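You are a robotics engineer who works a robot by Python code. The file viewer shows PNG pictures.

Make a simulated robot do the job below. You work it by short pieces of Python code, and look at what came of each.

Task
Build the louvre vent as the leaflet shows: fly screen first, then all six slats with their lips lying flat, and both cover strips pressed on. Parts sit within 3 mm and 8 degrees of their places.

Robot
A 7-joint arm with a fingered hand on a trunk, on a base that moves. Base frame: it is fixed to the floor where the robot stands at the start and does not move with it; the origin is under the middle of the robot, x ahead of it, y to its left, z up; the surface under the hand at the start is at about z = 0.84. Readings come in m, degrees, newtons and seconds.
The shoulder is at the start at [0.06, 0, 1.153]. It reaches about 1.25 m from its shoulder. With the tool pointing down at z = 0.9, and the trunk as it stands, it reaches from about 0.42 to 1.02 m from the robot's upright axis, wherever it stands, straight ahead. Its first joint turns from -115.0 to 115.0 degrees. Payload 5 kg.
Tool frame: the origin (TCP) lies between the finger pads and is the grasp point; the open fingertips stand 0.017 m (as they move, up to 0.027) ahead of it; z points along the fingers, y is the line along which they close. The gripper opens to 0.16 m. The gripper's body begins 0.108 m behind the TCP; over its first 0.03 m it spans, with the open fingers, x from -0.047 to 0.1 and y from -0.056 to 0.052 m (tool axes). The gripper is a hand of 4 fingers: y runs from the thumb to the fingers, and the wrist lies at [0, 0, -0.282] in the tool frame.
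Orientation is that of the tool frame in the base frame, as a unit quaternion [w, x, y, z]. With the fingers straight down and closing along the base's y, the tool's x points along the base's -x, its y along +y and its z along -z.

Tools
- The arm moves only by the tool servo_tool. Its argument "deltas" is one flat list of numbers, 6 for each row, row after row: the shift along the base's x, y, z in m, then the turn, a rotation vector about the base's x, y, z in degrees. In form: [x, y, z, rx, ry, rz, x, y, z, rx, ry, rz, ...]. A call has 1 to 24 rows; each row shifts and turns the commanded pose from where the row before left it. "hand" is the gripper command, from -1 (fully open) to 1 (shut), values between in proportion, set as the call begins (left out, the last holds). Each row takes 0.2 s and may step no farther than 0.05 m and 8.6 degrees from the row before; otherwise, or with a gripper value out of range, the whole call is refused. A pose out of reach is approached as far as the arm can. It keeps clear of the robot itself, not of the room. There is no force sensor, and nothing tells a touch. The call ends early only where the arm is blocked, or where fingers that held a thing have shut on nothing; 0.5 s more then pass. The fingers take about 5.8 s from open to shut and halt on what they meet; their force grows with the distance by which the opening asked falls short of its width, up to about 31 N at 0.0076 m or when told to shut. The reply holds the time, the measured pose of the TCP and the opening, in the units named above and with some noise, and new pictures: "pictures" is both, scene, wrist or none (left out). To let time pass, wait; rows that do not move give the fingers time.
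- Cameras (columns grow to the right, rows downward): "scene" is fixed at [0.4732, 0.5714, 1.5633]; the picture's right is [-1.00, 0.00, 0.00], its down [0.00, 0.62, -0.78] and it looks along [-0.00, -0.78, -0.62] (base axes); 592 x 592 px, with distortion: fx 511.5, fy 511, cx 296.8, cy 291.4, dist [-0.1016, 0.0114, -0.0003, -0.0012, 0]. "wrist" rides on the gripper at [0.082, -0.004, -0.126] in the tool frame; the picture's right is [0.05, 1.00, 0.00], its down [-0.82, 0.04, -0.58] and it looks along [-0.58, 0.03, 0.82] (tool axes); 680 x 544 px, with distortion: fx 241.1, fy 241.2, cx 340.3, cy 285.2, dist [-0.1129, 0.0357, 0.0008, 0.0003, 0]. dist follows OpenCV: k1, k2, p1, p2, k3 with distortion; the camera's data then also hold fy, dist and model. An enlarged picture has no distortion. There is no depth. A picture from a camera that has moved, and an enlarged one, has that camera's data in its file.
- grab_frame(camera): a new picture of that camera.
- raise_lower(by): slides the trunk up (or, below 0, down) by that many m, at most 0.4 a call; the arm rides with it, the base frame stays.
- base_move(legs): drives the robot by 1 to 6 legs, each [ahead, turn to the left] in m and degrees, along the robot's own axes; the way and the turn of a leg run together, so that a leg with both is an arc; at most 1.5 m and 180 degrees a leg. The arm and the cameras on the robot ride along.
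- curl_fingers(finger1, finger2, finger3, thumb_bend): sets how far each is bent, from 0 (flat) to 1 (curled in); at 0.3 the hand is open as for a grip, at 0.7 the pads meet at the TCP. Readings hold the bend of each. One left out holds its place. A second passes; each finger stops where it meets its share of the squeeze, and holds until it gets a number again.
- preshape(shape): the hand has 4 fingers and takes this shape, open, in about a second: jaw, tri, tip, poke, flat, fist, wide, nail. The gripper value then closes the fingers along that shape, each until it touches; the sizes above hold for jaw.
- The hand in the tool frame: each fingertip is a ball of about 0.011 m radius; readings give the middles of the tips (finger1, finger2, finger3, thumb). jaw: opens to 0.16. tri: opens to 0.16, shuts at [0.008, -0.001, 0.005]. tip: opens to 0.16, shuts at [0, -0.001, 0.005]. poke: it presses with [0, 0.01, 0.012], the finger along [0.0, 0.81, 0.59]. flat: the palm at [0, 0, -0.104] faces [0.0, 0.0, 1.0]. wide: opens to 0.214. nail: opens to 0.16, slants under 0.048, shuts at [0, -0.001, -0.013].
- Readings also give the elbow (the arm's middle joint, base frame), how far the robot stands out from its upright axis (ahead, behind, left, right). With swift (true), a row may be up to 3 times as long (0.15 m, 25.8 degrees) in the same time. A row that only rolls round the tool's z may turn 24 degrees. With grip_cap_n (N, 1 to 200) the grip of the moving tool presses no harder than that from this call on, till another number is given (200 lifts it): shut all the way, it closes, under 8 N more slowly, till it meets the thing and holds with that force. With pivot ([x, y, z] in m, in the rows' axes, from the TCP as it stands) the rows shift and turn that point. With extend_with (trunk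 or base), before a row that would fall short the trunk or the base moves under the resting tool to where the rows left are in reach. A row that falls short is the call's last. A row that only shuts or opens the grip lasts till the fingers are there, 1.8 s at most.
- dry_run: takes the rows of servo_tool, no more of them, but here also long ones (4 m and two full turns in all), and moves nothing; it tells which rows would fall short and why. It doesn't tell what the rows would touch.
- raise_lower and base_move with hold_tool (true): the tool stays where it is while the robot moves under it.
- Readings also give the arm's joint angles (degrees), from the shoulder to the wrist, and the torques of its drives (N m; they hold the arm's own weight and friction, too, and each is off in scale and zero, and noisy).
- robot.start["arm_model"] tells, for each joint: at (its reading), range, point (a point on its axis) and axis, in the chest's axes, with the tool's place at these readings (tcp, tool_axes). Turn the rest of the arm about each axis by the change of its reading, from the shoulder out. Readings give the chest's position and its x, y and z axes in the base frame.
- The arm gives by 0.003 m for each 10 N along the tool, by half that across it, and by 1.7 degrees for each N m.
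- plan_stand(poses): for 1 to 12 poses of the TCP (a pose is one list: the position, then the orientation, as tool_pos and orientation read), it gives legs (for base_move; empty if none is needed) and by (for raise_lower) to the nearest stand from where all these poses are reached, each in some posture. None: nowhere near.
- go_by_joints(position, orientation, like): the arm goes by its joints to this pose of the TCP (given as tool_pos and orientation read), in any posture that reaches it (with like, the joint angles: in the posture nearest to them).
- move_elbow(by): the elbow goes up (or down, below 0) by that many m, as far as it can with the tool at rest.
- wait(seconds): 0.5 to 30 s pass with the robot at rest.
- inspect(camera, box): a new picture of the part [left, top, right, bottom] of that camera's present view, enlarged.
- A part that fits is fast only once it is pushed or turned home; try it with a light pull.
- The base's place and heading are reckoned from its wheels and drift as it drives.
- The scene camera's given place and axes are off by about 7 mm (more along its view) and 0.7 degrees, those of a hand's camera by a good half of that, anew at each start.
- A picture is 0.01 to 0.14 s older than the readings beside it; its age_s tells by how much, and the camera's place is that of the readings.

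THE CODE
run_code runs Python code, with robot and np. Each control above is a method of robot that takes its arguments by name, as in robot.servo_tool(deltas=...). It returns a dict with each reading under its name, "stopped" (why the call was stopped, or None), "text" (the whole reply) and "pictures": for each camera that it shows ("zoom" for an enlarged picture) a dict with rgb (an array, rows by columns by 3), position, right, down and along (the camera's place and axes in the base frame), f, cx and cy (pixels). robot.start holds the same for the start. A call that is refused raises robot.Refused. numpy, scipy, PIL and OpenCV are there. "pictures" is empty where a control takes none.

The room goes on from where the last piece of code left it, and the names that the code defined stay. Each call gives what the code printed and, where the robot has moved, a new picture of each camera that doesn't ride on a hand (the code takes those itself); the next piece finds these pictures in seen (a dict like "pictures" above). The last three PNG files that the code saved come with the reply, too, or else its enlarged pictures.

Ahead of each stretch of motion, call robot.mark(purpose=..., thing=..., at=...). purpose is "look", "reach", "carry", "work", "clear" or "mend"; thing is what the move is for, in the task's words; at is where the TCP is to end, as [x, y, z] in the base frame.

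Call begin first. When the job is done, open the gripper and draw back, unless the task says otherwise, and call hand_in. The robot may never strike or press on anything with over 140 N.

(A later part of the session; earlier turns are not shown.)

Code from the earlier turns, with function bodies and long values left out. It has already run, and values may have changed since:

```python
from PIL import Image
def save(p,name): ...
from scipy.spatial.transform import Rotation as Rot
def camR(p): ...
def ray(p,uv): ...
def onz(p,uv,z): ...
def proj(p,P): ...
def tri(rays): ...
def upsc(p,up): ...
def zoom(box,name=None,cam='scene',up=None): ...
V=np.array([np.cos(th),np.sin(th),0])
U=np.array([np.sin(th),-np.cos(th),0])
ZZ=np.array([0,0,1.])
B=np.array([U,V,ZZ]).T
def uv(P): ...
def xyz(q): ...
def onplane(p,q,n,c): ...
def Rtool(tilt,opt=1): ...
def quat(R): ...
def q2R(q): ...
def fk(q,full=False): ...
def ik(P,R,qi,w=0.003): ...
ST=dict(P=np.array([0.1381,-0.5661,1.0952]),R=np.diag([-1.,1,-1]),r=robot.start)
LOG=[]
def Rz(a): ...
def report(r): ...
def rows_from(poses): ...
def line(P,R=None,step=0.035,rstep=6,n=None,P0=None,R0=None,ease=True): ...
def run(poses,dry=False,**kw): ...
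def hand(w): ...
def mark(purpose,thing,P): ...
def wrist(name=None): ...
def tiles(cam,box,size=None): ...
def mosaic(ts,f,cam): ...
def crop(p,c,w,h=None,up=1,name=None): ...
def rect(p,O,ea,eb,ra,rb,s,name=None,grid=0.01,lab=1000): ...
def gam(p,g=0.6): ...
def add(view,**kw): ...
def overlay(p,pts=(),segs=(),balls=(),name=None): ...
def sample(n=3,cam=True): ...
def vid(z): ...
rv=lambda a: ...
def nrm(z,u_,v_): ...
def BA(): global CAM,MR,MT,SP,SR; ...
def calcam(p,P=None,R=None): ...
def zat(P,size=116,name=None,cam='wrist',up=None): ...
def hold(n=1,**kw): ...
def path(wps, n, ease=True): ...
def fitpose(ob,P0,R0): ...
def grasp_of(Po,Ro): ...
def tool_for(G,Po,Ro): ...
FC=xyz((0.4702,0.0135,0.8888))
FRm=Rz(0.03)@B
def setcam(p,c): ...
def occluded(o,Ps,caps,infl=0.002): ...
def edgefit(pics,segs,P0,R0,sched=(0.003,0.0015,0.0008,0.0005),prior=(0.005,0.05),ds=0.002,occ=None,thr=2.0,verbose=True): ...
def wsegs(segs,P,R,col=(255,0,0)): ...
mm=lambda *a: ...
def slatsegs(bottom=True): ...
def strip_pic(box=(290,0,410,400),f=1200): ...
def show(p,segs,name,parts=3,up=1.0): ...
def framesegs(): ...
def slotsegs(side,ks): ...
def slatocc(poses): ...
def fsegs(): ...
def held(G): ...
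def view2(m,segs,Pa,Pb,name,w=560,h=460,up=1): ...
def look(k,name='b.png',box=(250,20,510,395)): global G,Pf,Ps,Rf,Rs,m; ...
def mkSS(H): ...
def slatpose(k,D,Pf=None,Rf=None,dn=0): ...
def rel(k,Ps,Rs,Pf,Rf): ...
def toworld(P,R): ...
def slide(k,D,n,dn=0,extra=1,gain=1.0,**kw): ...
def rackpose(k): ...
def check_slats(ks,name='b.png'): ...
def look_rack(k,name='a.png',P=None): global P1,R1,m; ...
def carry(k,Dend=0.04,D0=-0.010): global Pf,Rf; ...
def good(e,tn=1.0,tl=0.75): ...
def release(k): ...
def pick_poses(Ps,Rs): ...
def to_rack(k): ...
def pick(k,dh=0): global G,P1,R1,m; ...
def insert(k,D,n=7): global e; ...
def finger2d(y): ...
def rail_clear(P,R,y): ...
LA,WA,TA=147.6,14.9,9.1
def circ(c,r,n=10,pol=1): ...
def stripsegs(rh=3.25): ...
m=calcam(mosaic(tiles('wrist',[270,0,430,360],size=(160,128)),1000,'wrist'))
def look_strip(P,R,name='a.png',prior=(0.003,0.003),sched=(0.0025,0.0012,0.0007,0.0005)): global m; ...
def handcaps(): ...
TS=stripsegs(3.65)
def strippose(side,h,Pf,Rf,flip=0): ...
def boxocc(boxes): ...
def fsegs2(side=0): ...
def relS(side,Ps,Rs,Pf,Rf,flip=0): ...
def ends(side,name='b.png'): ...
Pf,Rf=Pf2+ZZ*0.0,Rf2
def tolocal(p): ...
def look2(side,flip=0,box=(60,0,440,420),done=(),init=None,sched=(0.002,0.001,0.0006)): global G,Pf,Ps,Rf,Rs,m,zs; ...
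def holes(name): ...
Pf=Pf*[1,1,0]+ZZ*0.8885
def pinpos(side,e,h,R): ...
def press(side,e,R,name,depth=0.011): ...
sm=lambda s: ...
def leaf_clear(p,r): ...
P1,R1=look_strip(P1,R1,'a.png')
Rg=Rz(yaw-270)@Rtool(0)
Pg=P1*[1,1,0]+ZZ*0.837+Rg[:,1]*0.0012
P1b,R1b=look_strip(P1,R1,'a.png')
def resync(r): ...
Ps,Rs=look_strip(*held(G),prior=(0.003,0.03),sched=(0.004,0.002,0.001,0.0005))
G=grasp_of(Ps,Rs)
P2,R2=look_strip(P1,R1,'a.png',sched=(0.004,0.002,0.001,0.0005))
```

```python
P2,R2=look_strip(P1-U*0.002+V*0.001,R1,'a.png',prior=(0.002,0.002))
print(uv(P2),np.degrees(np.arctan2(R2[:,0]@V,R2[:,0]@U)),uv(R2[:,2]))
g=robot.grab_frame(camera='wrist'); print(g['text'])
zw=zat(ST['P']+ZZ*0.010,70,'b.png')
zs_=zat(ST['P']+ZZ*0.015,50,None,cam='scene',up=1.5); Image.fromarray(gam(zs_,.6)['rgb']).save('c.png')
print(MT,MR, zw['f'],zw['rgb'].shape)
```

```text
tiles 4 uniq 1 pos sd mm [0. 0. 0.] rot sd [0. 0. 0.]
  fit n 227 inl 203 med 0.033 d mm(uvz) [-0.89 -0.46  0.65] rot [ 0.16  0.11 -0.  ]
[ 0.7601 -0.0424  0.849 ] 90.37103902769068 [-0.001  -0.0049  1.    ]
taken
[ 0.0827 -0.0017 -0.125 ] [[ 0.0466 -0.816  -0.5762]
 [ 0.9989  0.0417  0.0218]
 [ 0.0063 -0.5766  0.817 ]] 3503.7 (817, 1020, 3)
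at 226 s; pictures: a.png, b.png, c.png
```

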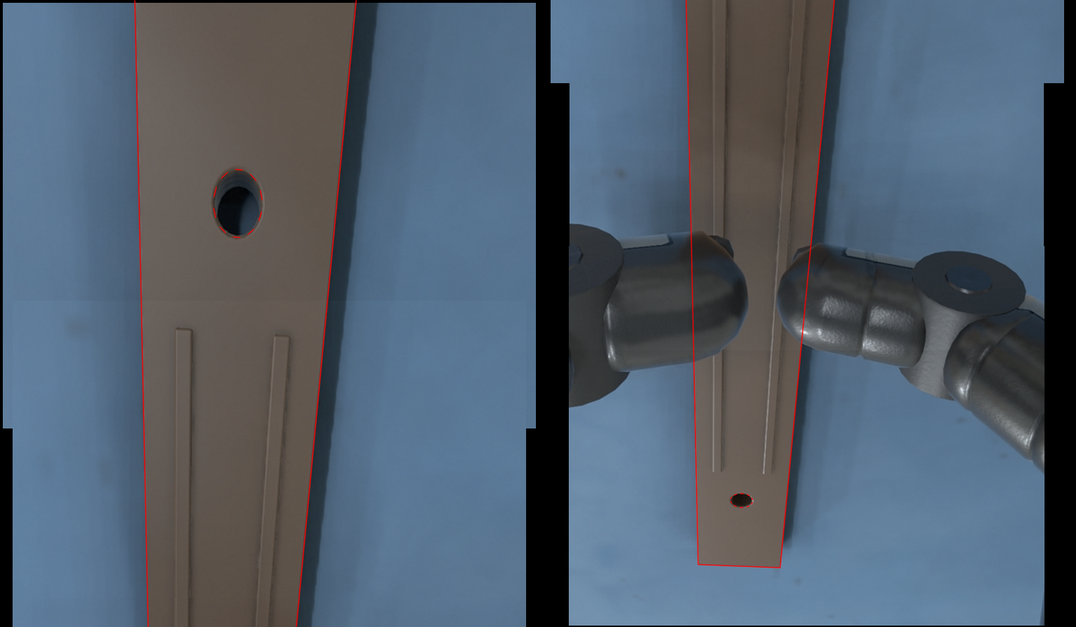

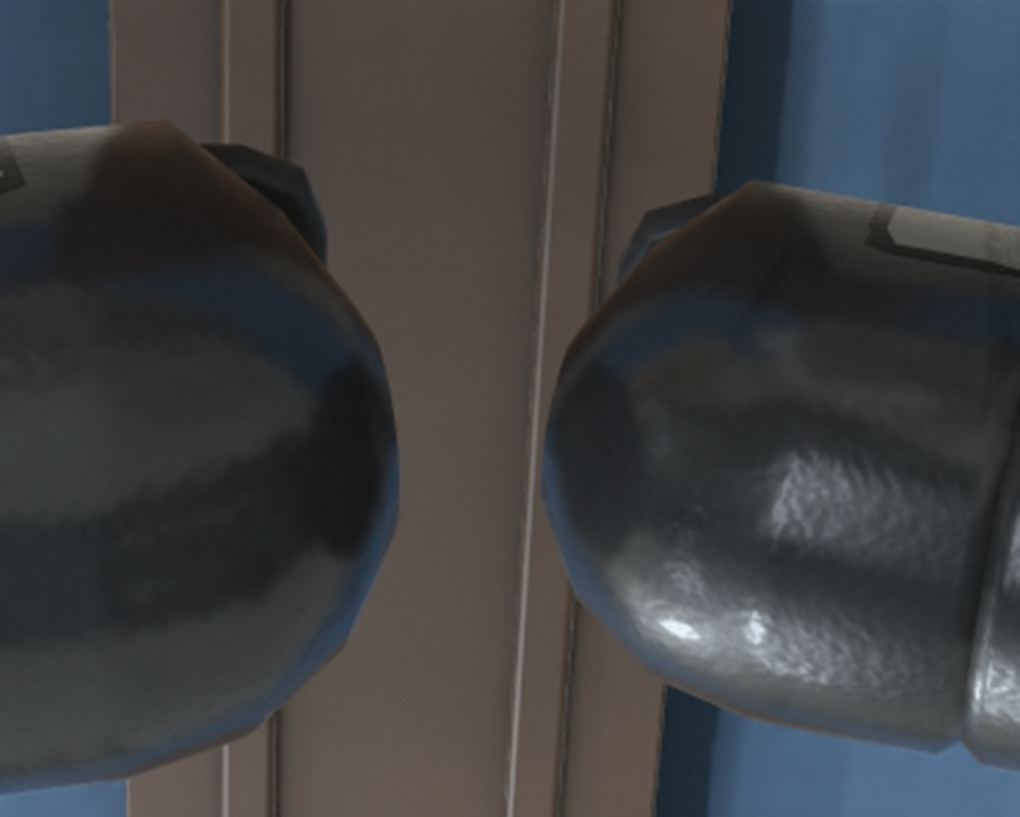

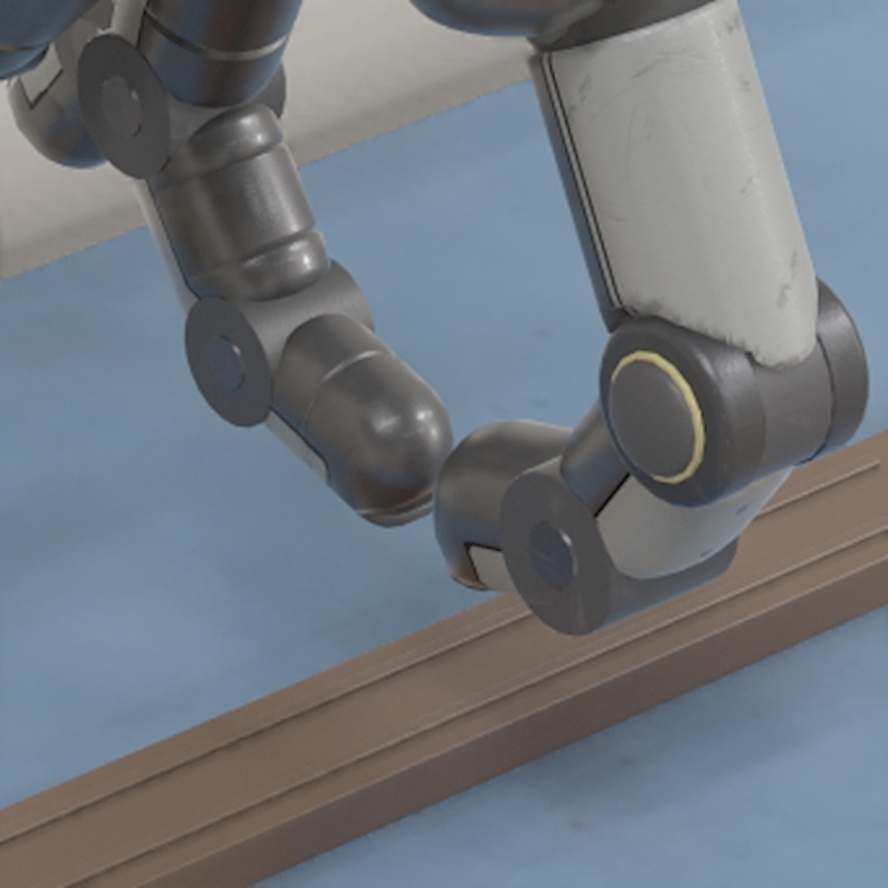

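```python
for P,R,r in LOG:
    if 189<r['t']<206:
        Pm=np.array(r['tool_pos']); Rm=q2R(r['orientation'])
        print(r['t'],np.round(uv(P),4),'z',np.round(uv(R[:,2]),3),'err',np.round(uv(Pm-P)*1000,1),'w',r['width'],'tq',r['joint torques'])
print([ (r['t'],r['width']) for P,R,r in LOG if r['t']<60])
```

```text
189.8 [0.4694 0.1273 0.9079] z [-0.007 -0.201 -0.98 ] err [0.3 0.7 0.5] w 0.0217 tq [-0.52, -33.5, -2.23, -6.3, -0.26, 0.35, 0.05]
190.7 [0.4684 0.1266 0.9002] z [-0.004 -0.202 -0.979] err [-0.2 -0.4  1. ] w 0.0217 tq [-1.01, -33.54, -1.23, -6.58, -0.26, 0.37, 0.08]
191.7 [0.4684 0.127  0.8947] z [-0.004 -0.202 -0.979] err [-0.5 -1.3  0.9] w 0.0217 tq [-1.16, -33.51, -2.08, -6.17, -0.15, 0.3, 0.06]
192.6 [0.4684 0.127  0.8907] z [-0.004 -0.202 -0.979] err [ 0.4 -0.8  1.9] w 0.0218 tq [-1.04, -32.23, -1.77, -6.28, -0.06, 0.33, 0.1]
193.6 [0.4684 0.127  0.8867] z [-0.004 -0.202 -0.979] err [ 1.2 -0.4  4.2] w 0.0214 tq [-1.03, -27.17, -1.02, -5.24, 0.21, -0.82, 0.09]
194.8 [0.4684 0.127  0.8937] z [-0.004 -0.202 -0.979] err [ 0.9 -0.7 -0.7] w 0.0194 tq [-1.14, -35.06, 1.19, -6.21, 0.22, 1.02, -0.04]
195.6 [0.4684 0.127  0.8957] z [-0.004 -0.202 -0.979] err [-0.1 -0.3  1.5] w 0.0187 tq [-1.03, -32.45, -1.36, -6.33, -0.08, 0.28, 0.1]
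196.7 [0.4684 0.127  0.9077] z [-0.004 -0.202 -0.979] err [ 1.3 -0.4  0.4] w 0.0186 tq [0.04, -33.11, -1.29, -7.0, -0.11, 0.55, -0.09]
197.9 [0.4684 0.1272 0.8967] z [-0.004 -0.202 -0.979] err [ 1.  -0.8  1.5] w 0.0186 tq [-0.18, -32.49, -1.98, -6.6, -0.16, 0.25, 0.09]
199.7 [0.4684 0.1272 0.8857] z [-0.004 -0.202 -0.979] err [0.6 0.  6. ] w 0.0197 tq [-0.89, -24.7, -0.38, -4.24, 0.26, -1.13, 0.13]
201.0 [0.4684 0.1272 0.8807] z [-0.004 -0.202 -0.979] err [ 0.6  0.3 10.9] w 0.0214 tq [-1.15, -20.17, 0.17, -2.91, 0.39, -1.76, 0.09]
202.5 [0.4684 0.1272 0.8937] z [-0.004 -0.202 -0.979] err [-0.3  0.4 -0.8] w 0.0169 tq [0.36, -34.48, -1.59, -5.56, -0.25, 1.14, -0.06]
202.7 [0.4684 0.1272 0.8922] z [-0.004 -0.202 -0.979] err [-0.2  0.4  0.7] w 0.0167 tq [-0.79, -32.48, -2.23, -6.6, -0.19, 0.62, 0.04]
204.6 [0.4684 0.1272 0.8922] z [-0.004 -0.202 -0.979] err [ 0.4 -0.2  1.2] w 0.0396 tq [-0.44, -32.25, -1.31, -6.95, -0.15, 0.44, -0.09]
205.6 [0.4684 0.1272 0.9142] z [-0.004 -0.202 -0.979] err [ 0.7 -1.   1.6] w 0.0398 tq [-0.31, -30.22, -1.13, -6.04, -0.13, 0.19, -0.06]
[(0.9, 0.16), (3.8, 0.0314), (8.2, 0.0233), (13.3, 0.0236), (14.8, 0.0001), (17.4, 0.0238), (19.3, 0.0001), (21.4, 0.0001), (26.1, 0.0001), (27.2, 0.0001), (29.4, 0.0001), (30.7, 0.1115), (32.6, 0.1131), (33.5, 0.1592), (36.8, 0.0149), (44.9, 0.015), (47.5, 0.0149), (49.9, 0.0), (55.5, 0.0), (56.7, 0.0), (58.0, 0.0), (59.4, 0.0)]
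at 226 s; pictures: none, as the robot has not moved
```

```python
import linecache
fn=press.__code__.co_filename; print(fn, look2.__code__.co_filename, resync.__code__.co_filename)
import re
pre=re.split(r'\d+',fn)[0]
ks=[k for k in linecache.cache if k.startswith(pre) and k.startswith('<')]
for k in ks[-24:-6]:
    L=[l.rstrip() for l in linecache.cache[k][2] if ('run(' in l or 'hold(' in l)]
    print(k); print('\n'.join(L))
```

```text
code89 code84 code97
at 226 s; pictures: none, as the robot has not moved
```

```python
yaw=np.degrees(np.arctan2(R2[:,0]@V,R2[:,0]@U))-0.3
Rg=Rz(yaw-270)@Rtool(0)@Rot.from_rotvec([-3,0,0],degrees=True).as_matrix()
print('tool y',uv(Rg[:,1]))
assert Rg[2,1]>0
Pg=P2*[1,1,0]+ZZ*0.8382+U*0.0012-V*0.0005
mark('mend','cover strip',Pg)
r=resync(run(line(Pg+ZZ*0.018,Rg,n=7),hand=hand(0.040),grip_cap_n=9))
if r['width']>0.037 and not r['stopped']:
    r=resync(run(line(Pg,Rg,n=4)))
    P1b,R1b=look_strip(P2-ZZ*0.002-U*0.0005,R2,'a.png',prior=(0.002,0.002))
    print(ST['R'].T@(P1b-ST['P'])*1000)
    zs_=zat(ST['P']+ZZ*0.015,50,None,cam='scene',up=1.5); Image.fromarray(gam(zs_,.6)['rgb']).save('c.png')
```

```text
tool y [0.9986 0.0012 0.0523]
t 228.2 stop None uvz [ 0.7603 -0.0443  0.8559] err mm [-1.  -1.4 -0.3] rot [-0.19  0.14  0.2 ] w 0.0391
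  tips [[0.0298, 0.1244, -0.0147], [0.0001, 0.031, -0.0121], [-0.0306, 0.124, -0.0154], [0.0, -0.0319, -0.0136]] bend [0.02, 0.64, 0.02, 0.5]
  q [40.8, 53.7, -14.4, 80.3, 16.1, 45.2, -10.3] tq [-0.56, -45.93, -6.58, -8.75, -0.05, -0.25, 0.09] chest [-0.1268, 0.0008, 1.1527]
t 229.4 stop None uvz [ 0.7619 -0.0434  0.8391] err mm [ 0.6 -0.5  0.9] rot [-0.11  0.36  0.05] w 0.0397
  tips [[0.0298, 0.1244, -0.0147], [0.0001, 0.031, -0.0121], [-0.0306, 0.124, -0.0154], [0.0004, -0.0324, -0.0147]] bend [0.02, 0.64, 0.02, 0.5]
  q [41.0, 55.2, -14.1, 79.7, 16.2, 44.5, -10.4] tq [-0.52, -43.87, -6.04, -7.59, 0.0, -0.83, 0.19] chest [-0.1271, 0.0008, 1.1529]
tiles 4 uniq 1 pos sd mm [0. 0. 0.] rot sd [0. 0. 0.]
  fit n 207 inl 191 med 0.046 d mm(uvz) [ 0.34  0.05 -0.02] rot [ 0.03 -0.05 -0.22]
[ 0.5518 -0.9016 -8.8201]
at 229 s; pictures: scene, a.png, c.png
```

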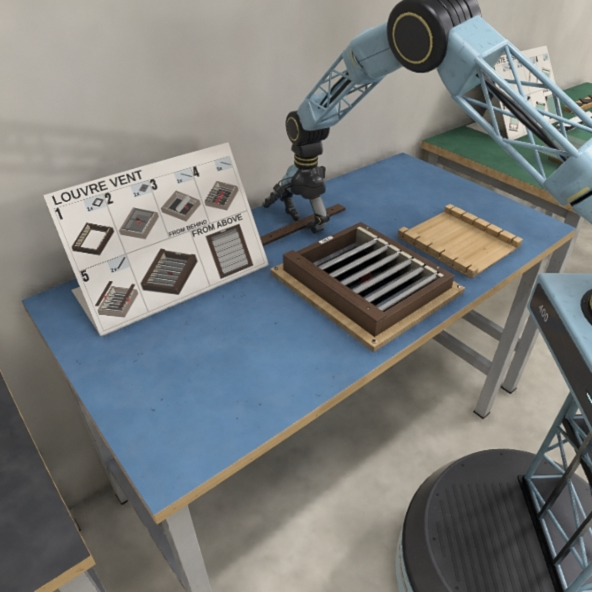

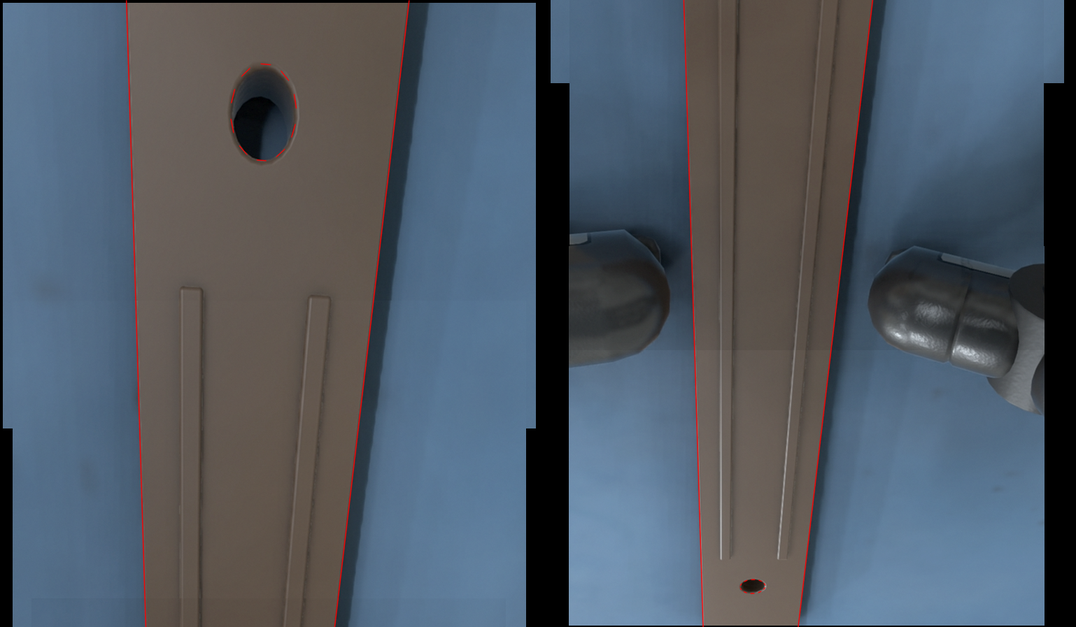

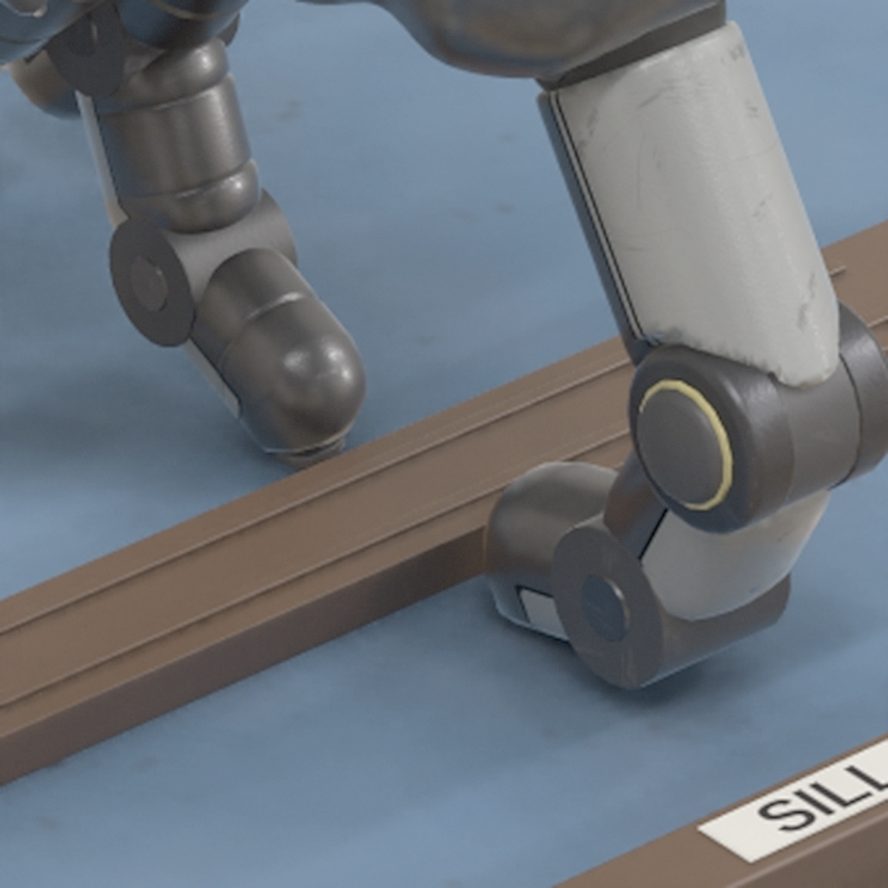

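```python
G=grasp_of(P1b,R1b)
mark('carry','cover strip',Pg+ZZ*0.022)
hs=(0,0,0,0.0007,0.0017,0.003,0.0043,0.0057,0.0073,0.009,0.012,0.016,0.020,0.022)
r=resync(run([(Pg+ZZ*h,Rg) for h in hs],hand=1.0))
zs_=zat(ST['P']+ZZ*0.010,50,None,cam='scene',up=1.5); Image.fromarray(gam(zs_,.6)['rgb']).save('c.png')
Ps,Rs=look_strip(*held(G),prior=(0.003,0.03),sched=(0.003,0.002,0.001,0.0005))
print(grasp_of(Ps,Rs)[0]*1000, uv(Rot.from_matrix(Rs@R1b.T).as_rotvec(degrees=True)))
```

```text
t 233.5 stop None uvz [ 0.7605 -0.0438  0.8591] err mm [-0.8 -0.9 -1.1] rot [-0.3   0.18  0.2 ] w 0.0193
  tips [[0.0303, 0.0947, 0.0051], [0.0001, 0.02, -0.0111], [-0.0297, 0.0965, 0.0044], [-0.0008, -0.0253, -0.0146]] bend [0.26, 0.71, 0.26, 0.54]
  q [40.8, 53.5, -14.4, 80.2, 15.9, 45.5, -10.2] tq [-0.29, -46.48, -5.63, -9.67, 0.04, -0.2, -0.04] chest [-0.1269, 0.0005, 1.1527]
tiles 4 uniq 1 pos sd mm [0. 0. 0.] rot sd [0. 0. 0.]
  fit n 204 inl 188 med 0.034 d mm(uvz) [-0.24 -0.55 -5.42] rot [ 0.14  3.56 -0.02]
[ 0.0066 -1.4295 -3.4191] [ 0.1378  3.5575 -0.0198]
at 233 s; pictures: scene, c.png, a.png
```

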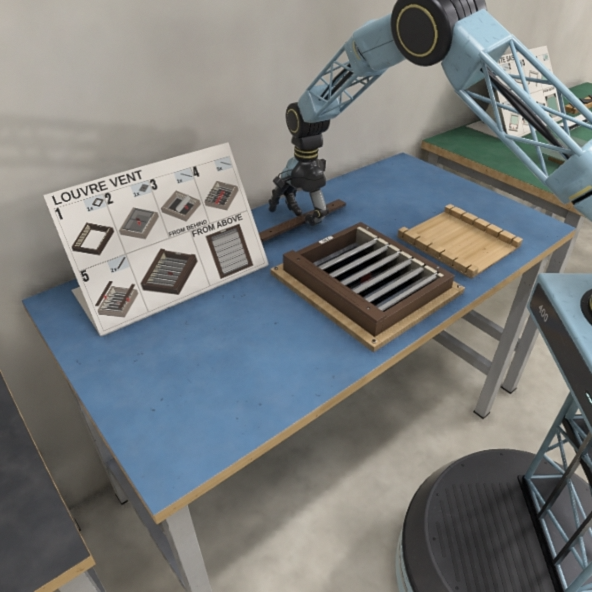

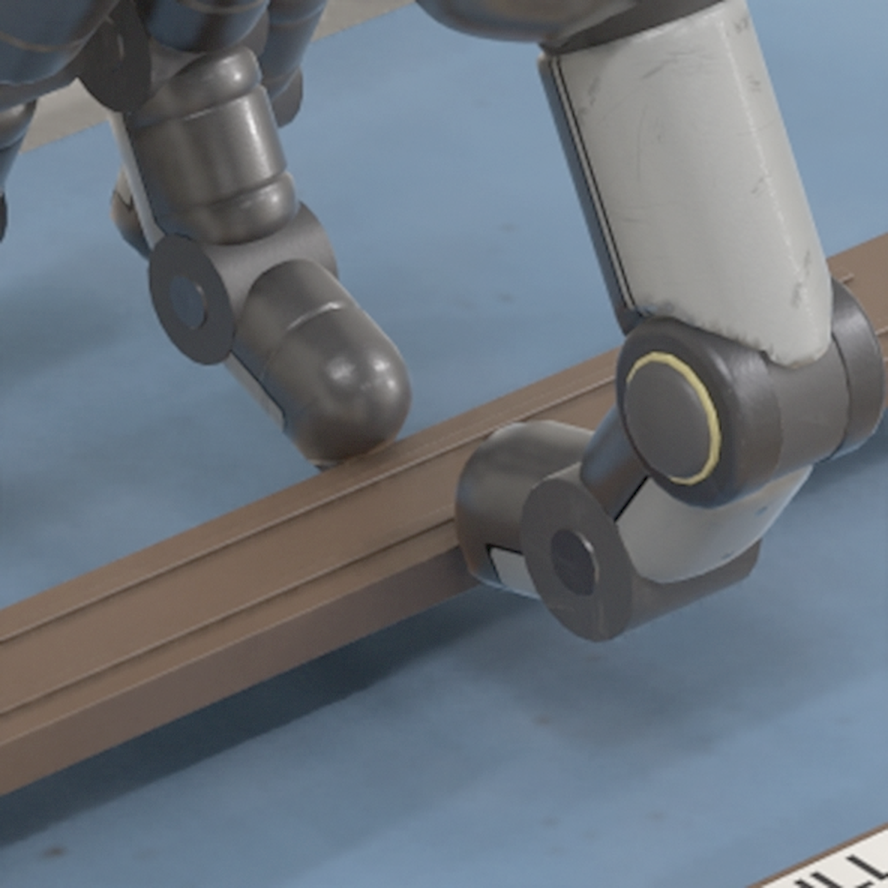

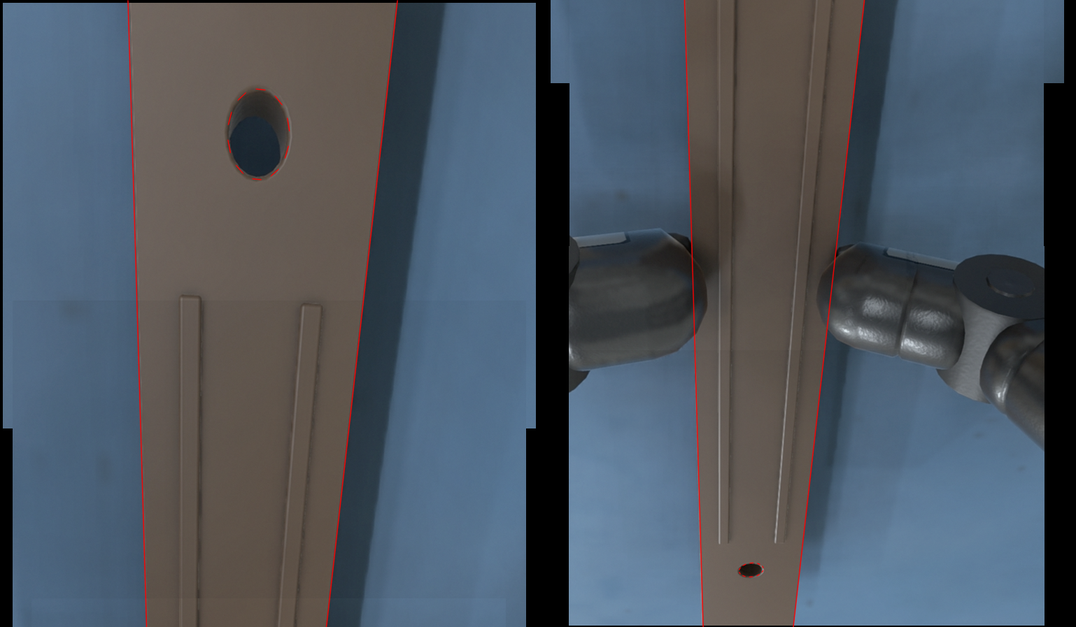

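```python
G=grasp_of(Ps,Rs); G0=G
report(robot.wait(seconds=0.6))
Ps,Rs=look_strip(*held(G),prior=(0.003,0.03),sched=(0.0015,0.001,0.0005))
G=grasp_of(Ps,Rs); print(G[0]*1000)
PT,RT=tool_for(G,*strippose(-1,0.016,Pf,Rf))
print(uv(PT),uv(RT[:,0]),uv(RT[:,1]))
def slerp(Ra,Rb,a): return Rot.from_rotvec(Rot.from_matrix(Rb@Ra.T).as_rotvec()*a).as_matrix()@Ra
P0,R0=ST['P'].copy(),ST['R'].copy()
def lerpz(a,z): 
    p=P0+(PT-P0)*a; p[2]=z; return p
ps=path([(lerpz(0.03,0.905),slerp(R0,RT,0.03)),(lerpz(0.3,0.932),slerp(R0,RT,0.3)),(lerpz(0.9,0.928),slerp(R0,RT,0.92)),(PT,RT)],23)
rows=rows_from(ps); print(np.round(np.linalg.norm(rows[:,:3],axis=1),3),np.round(np.linalg.norm(rows[:,3:],axis=1),1))
for p,r_ in ps:
    c=p+r_@G[0]; Ro=r_@G[1]
    print(np.round(uv(c+Ro@mm(-148,0,-9)),3),np.round(uv(c+Ro@mm(148,0,-9)),3),'spare',np.round(uv(p+r_@np.array([0,0.096,0.019])),3))
run(ps,dry=True);
```

```text
t 234.1 stop None uvz [ 0.7606 -0.0438  0.8589] err mm [-0.7 -0.9 -1.3] rot [-0.3   0.18  0.2 ] w 0.0193
  tips [[0.0303, 0.0947, 0.0051], [0.0001, 0.02, -0.0111], [-0.0297, 0.0965, 0.0044], [-0.0008, -0.0253, -0.0146]] bend [0.26, 0.71, 0.26, 0.54]
  q [40.8, 53.5, -14.4, 80.1, 15.9, 45.5, -10.2] tq [-0.68, -45.59, -5.8, -9.22, 0.03, -0.17, 0.09] chest [-0.1269, 0.0005, 1.1527]
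tiles 4 uniq 1 pos sd mm [0. 0. 0.] rot sd [0. 0. 0.]
  fit n 204 inl 189 med 0.034 d mm(uvz) [-0. -0. -0.] rot [ 0. -0. -0.]
[ 0.0049 -1.4298 -3.4176]
[ 0.4676 -0.1019  0.9102] [ 1.     -0.0076 -0.0054] [-0.007  -0.9938  0.1108]
[0.011 0.012 0.012 0.01  0.009 0.012 0.015 0.018 0.019 0.018 0.019 0.021 0.023 0.023 0.022 0.021 0.019 0.016 0.013 0.011 0.01  0.009 0.007] [0.1 0.4 0.8 1.1 1.6 3.  4.2 5.1 5.6 5.5 5.9 6.8 7.3 7.4 7.2 6.6 5.8 4.8 3.6 2.7 2.1 1.6 1.2]
[ 0.759 -0.191  0.864] [0.759 0.105 0.866] spare [ 0.858 -0.043  0.857]
[ 0.756 -0.191  0.876] [0.758 0.105 0.878] spare [ 0.856 -0.044  0.868]
[ 0.752 -0.192  0.887] [0.758 0.104 0.889] spare [ 0.854 -0.046  0.88 ]
[ 0.745 -0.192  0.897] [0.757 0.104 0.899] spare [ 0.85  -0.048  0.889]
[ 0.736 -0.193  0.903] [0.756 0.102 0.905] spare [ 0.845 -0.052  0.896]
[ 0.719 -0.194  0.91 ] [0.754 0.1   0.911] spare [ 0.835 -0.059  0.903]
[ 0.694 -0.195  0.917] [0.751 0.095 0.917] spare [ 0.82  -0.069  0.909]
[ 0.665 -0.195  0.922] [0.747 0.089 0.922] spare [ 0.801 -0.081  0.914]
[ 0.633 -0.194  0.925] [0.743 0.081 0.925] spare [ 0.78  -0.093  0.918]
[ 0.603 -0.191  0.927] [0.738 0.072 0.926] spare [ 0.759 -0.105  0.92 ]
[ 0.571 -0.187  0.927] [0.733 0.06  0.925] spare [ 0.735 -0.118  0.92 ]
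[ 0.536 -0.181  0.927] [0.727 0.046 0.925] spare [ 0.707 -0.131  0.92 ]
[ 0.501 -0.172  0.927] [0.718 0.029 0.925] spare [ 0.677 -0.145  0.921]
[ 0.466 -0.162  0.927] [0.708 0.009 0.924] spare [ 0.644 -0.157  0.921]
[ 0.435 -0.15   0.926] [ 0.696 -0.011  0.924] spare [ 0.612 -0.168  0.921]
[ 0.407 -0.139  0.925] [ 0.683 -0.03   0.924] spare [ 0.581 -0.177  0.921]
[ 0.384 -0.128  0.924] [ 0.669 -0.048  0.923] spare [ 0.553 -0.184  0.92 ]
[ 0.366 -0.119  0.923] [ 0.656 -0.063  0.923] spare [ 0.53  -0.189  0.92 ]
[ 0.351 -0.113  0.922] [ 0.645 -0.075  0.922] spare [ 0.51  -0.192  0.919]
[ 0.34  -0.108  0.92 ] [ 0.636 -0.084  0.92 ] spare [ 0.496 -0.195  0.917]
[ 0.332 -0.104  0.915] [ 0.628 -0.091  0.915] spare [ 0.484 -0.197  0.912]
[ 0.325 -0.101  0.909] [ 0.621 -0.097  0.91 ] spare [ 0.474 -0.198  0.907]
[ 0.32  -0.099  0.904] [ 0.616 -0.101  0.905] spare [ 0.467 -0.199  0.902]
every row is in reach
fingertips at the last pose, as now bent (base frame): [[0.165, -0.508, 0.915], [0.205, -0.437, 0.923], [0.126, -0.462, 0.917], [0.24, -0.408, 0.921]]
at 234 s; pictures: scene, a.png
```

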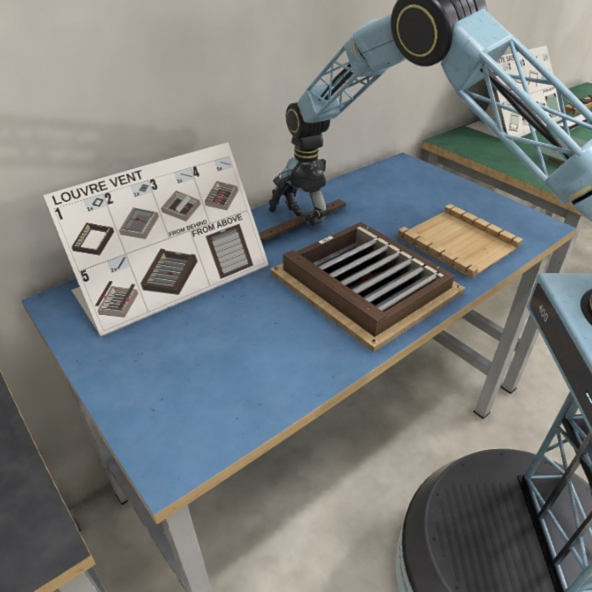

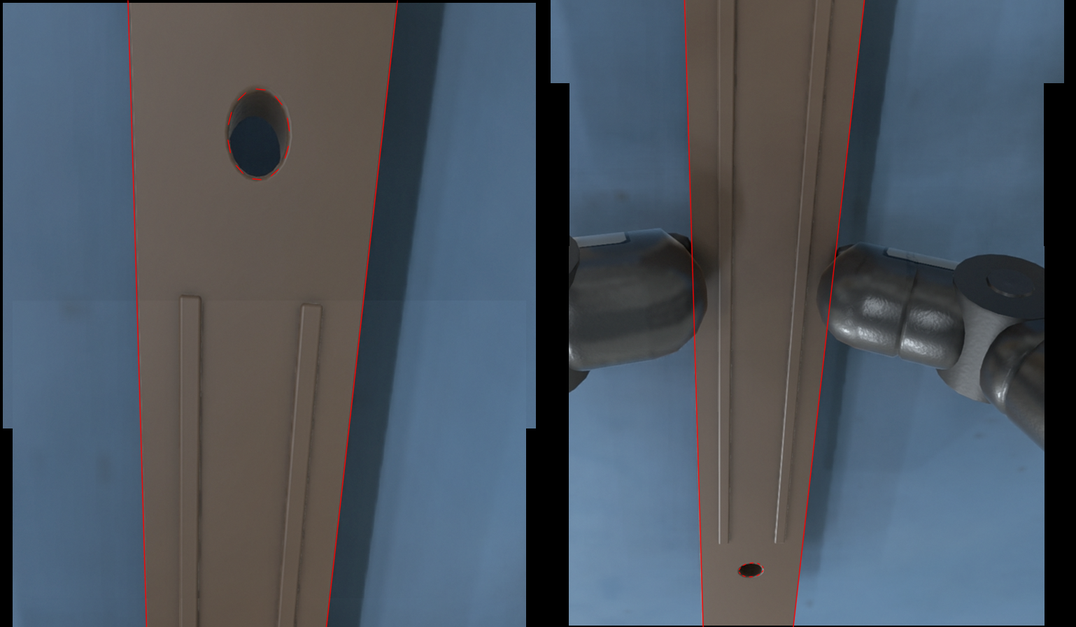

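```python
mark('carry','cover strip',PT)
r=resync(run(ps+[ps[-1]]))
out=look2(-1,box=(240,0,620,420),done=(1,)) if False else None
wrist('c.png')
out=look2(-1,done=(1,))
```

```text
t 239.0 stop None uvz [ 0.4673 -0.1032  0.9099] err mm [-0.3 -1.3 -0.3] rot [ 0.27  0.22 -0.11] w 0.0195
  tips [[0.0303, 0.0947, 0.0051], [0.0001, 0.02, -0.0111], [-0.0297, 0.0965, 0.0044], [-0.0008, -0.0253, -0.0146]] bend [0.26, 0.71, 0.26, 0.54]
  q [17.3, 34.0, -42.3, 125.9, 31.6, 31.8, 58.7] tq [-0.81, -29.52, -9.77, -5.87, -0.11, -0.26, 0.04] chest [-0.1271, 0.0006, 1.1527]
tiles 12 uniq 1 pos sd mm [0. 0. 0.] rot sd [0. 0. 0.]
  fit n 183 inl 173 med 0.015 d mm(uvz) [-1.29  0.41  0.75] rot [-0.45 -0.09  0.43]
  fit n 666 inl 640 med 0.039 d mm(uvz) [ 0.43  0.09 -0.19] rot [-3.36  0.4  -0.08]
  hole bottoms vs pins (u,v,z): near [ 0.85  0.   15.09] far [ 0.83 -1.94 13.28] rot [-2.91  0.48 -0.49]
at 239 s; pictures: scene, c.png, a.png, b.png
```

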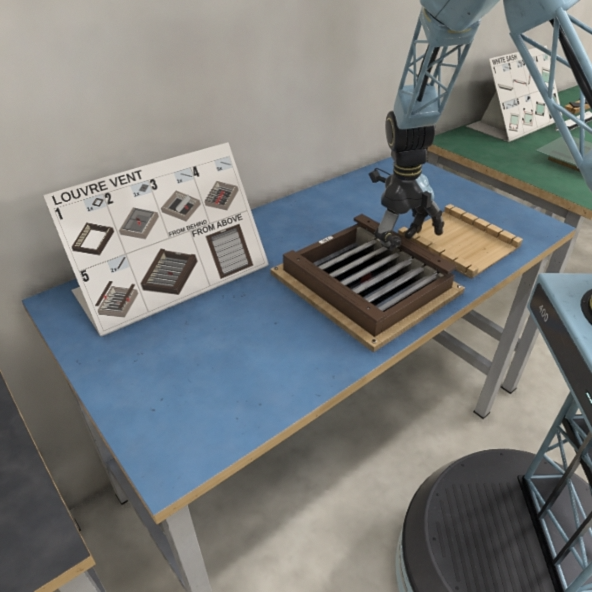

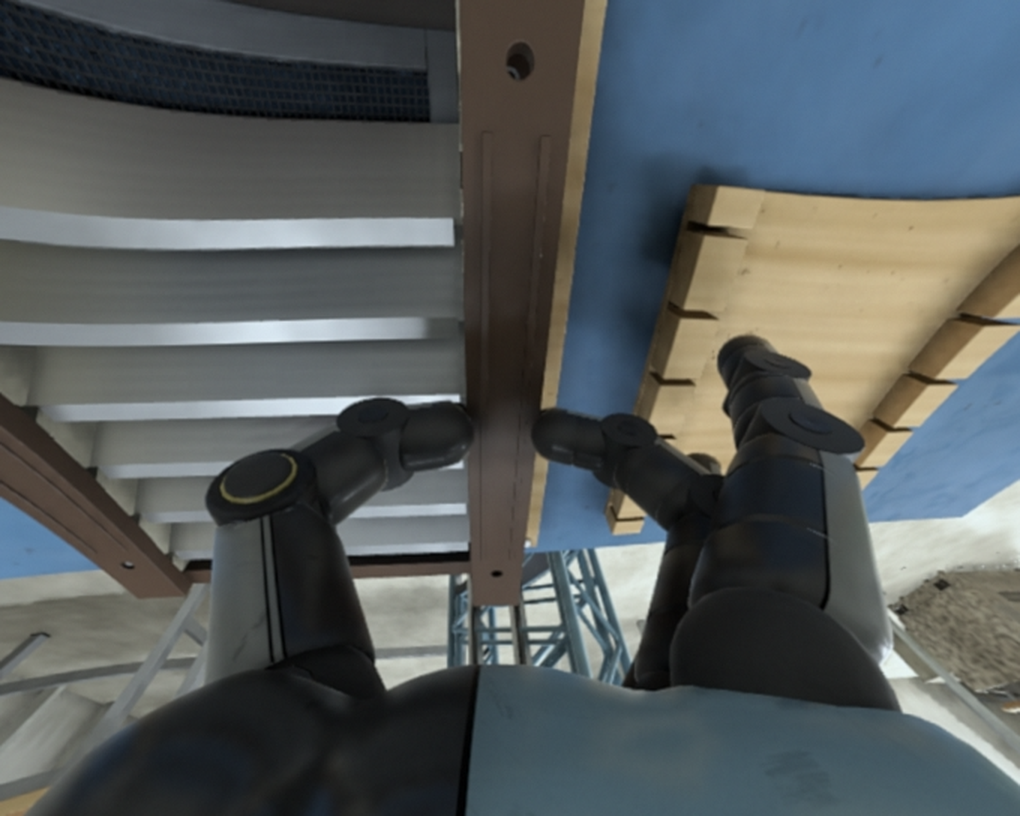

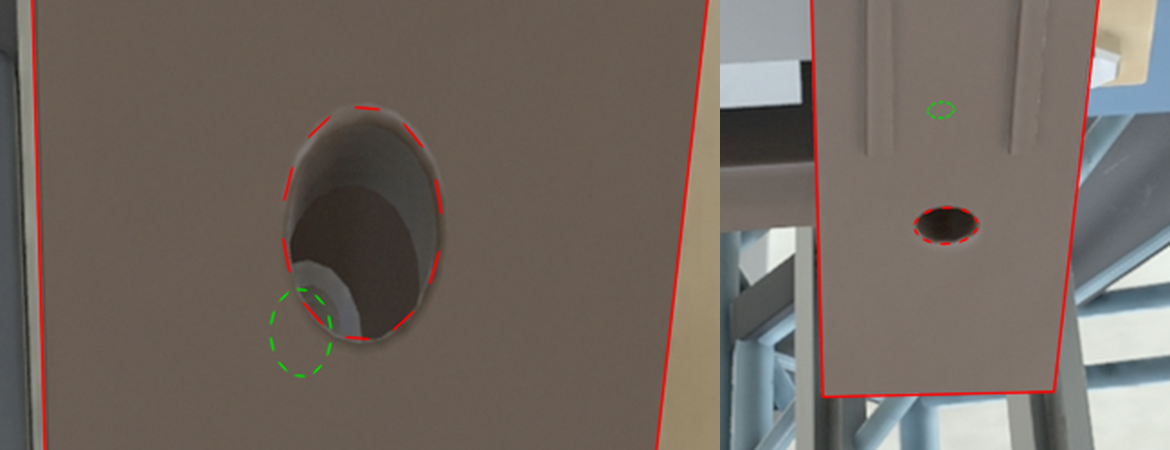

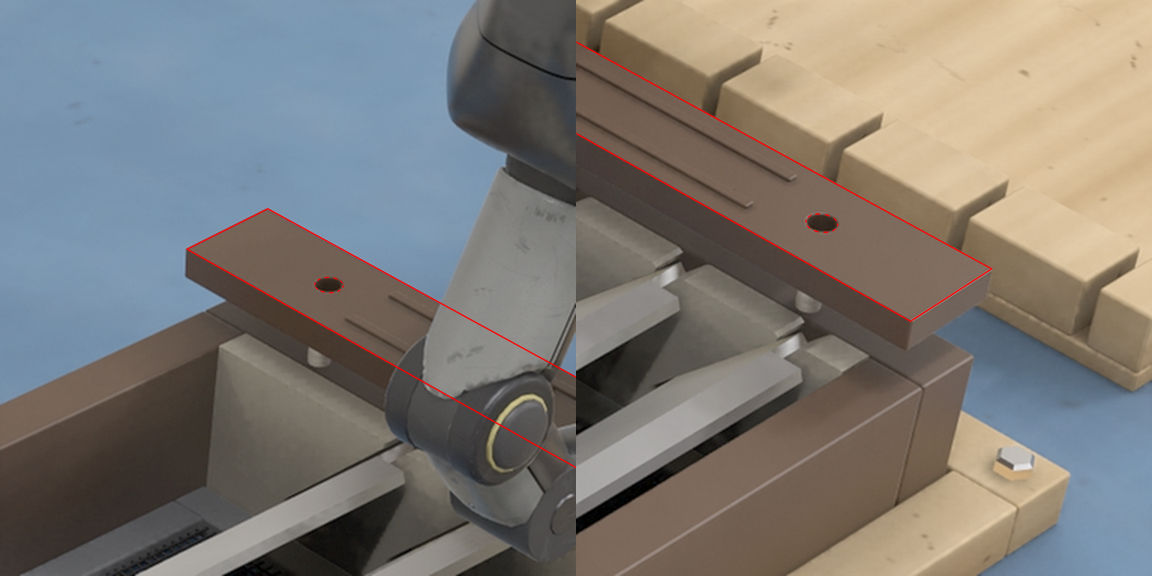

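```python
Pw_,Rw_=edgefit([m],TS,*held(G0),prior=(0.003,0.03),sched=(0.0015,0.001,0.0005))
relS(-1,Pw_,Rw_,Pf,Rf)
side=-1
pinseg=sum([circ(mm(e*110,side*112.9,z),0.003) for e in (-1,1) for z in (0,)],[])
zz=[tolocal(zat(FC+FRm@mm(e*125,side*112.9,6),36,cam='scene',up=1)) for e in (1,-1)]
low=[(mm(-147.5,15,-9),mm(147.5,15,-9),None),(mm(-147.5,15,-9),mm(-147.5,-15,-9),None)]
Image.fromarray(np.hstack([overlay(gam(z,.7),segs=wsegs(TS+low,Ps,Rs)+wsegs(pinseg+framesegs(),Pf,Rf,(0,220,0))) for z in zz])).save('b.png')
_=overlay(upsc(gam(m,.7),0.55),segs=wsegs(fsegs2(-1),Pf,Rf),name='a.png')
print(TA, [np.round(uv(slatpose(k,0.04985)[0]),4) for k in range(6)])
```

```text
fit n 223 inl 202 med 0.035 d mm(uvz) [ 0.4   0.09 -0.26] rot [-3.23  0.39 -0.09]
  hole bottoms vs pins (u,v,z): near [ 0.82  0.04 15.01] far [ 0.8  -1.95 13.2 ] rot [-2.78  0.48 -0.51]
9.1 [array([0.5408, 0.0135, 0.8848]), array([0.5038, 0.0135, 0.8848]), array([0.4668, 0.0135, 0.8848]), array([0.4298, 0.0135, 0.8848]), array([0.3928, 0.0135, 0.8848]), array([0.3558, 0.0134, 0.8848])]
at 239 s; pictures: b.png, a.png
```

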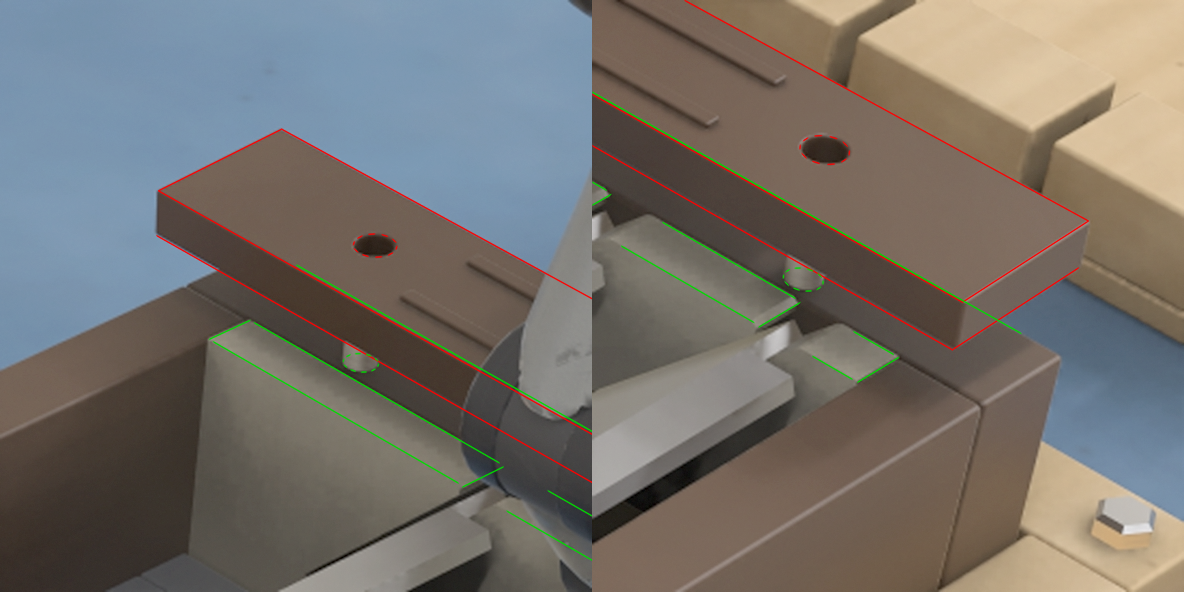

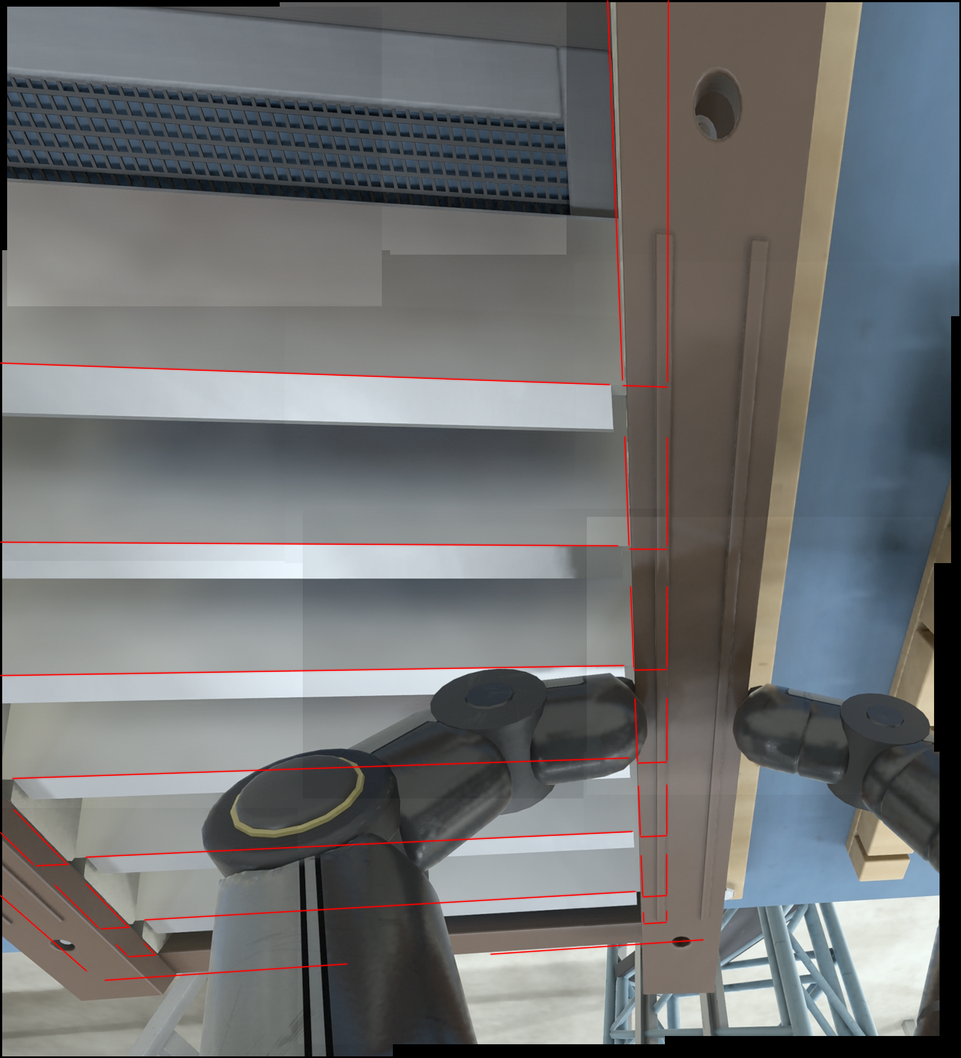

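```python
PT,RT=tool_for(G,*strippose(-1,0.009,Pf,Rf))
mark('carry','cover strip',PT)
r=resync(run(line(PT,RT,n=4)))
out=look2(-1,done=(1,))
```

```text
t 240.2 stop None uvz [ 0.467  -0.1019  0.9047] err mm [ 0.2 -0.6 -0.2] rot [-0.2  -0.17 -0.28] w 0.0195
  tips [[0.0303, 0.0947, 0.0051], [0.0001, 0.02, -0.0111], [-0.0297, 0.0965, 0.0044], [-0.0008, -0.0253, -0.0146]] bend [0.26, 0.71, 0.26, 0.54]
  q [20.8, 33.1, -39.4, 126.4, 34.0, 30.9, 55.1] tq [0.24, -27.9, -9.35, -6.44, -0.04, -0.23, -0.11] chest [-0.1269, 0.0009, 1.1527]
tiles 12 uniq 1 pos sd mm [0. 0. 0.] rot sd [0. 0. 0.]
  fit n 180 inl 171 med 0.013 d mm(uvz) [-0.54  0.01  0.75] rot [0.52 0.21 0.13]
  fit n 668 inl 636 med 0.039 d mm(uvz) [-0.04 -0.01 -0.06] rot [ 0.17  0.01 -0.  ]
  hole bottoms vs pins (u,v,z): near [0.2  0.34 8.84] far [ 0.2  -0.17  9.57] rot [-0.35 -0.19 -0.13]
at 240 s; pictures: scene, a.png, b.png
```

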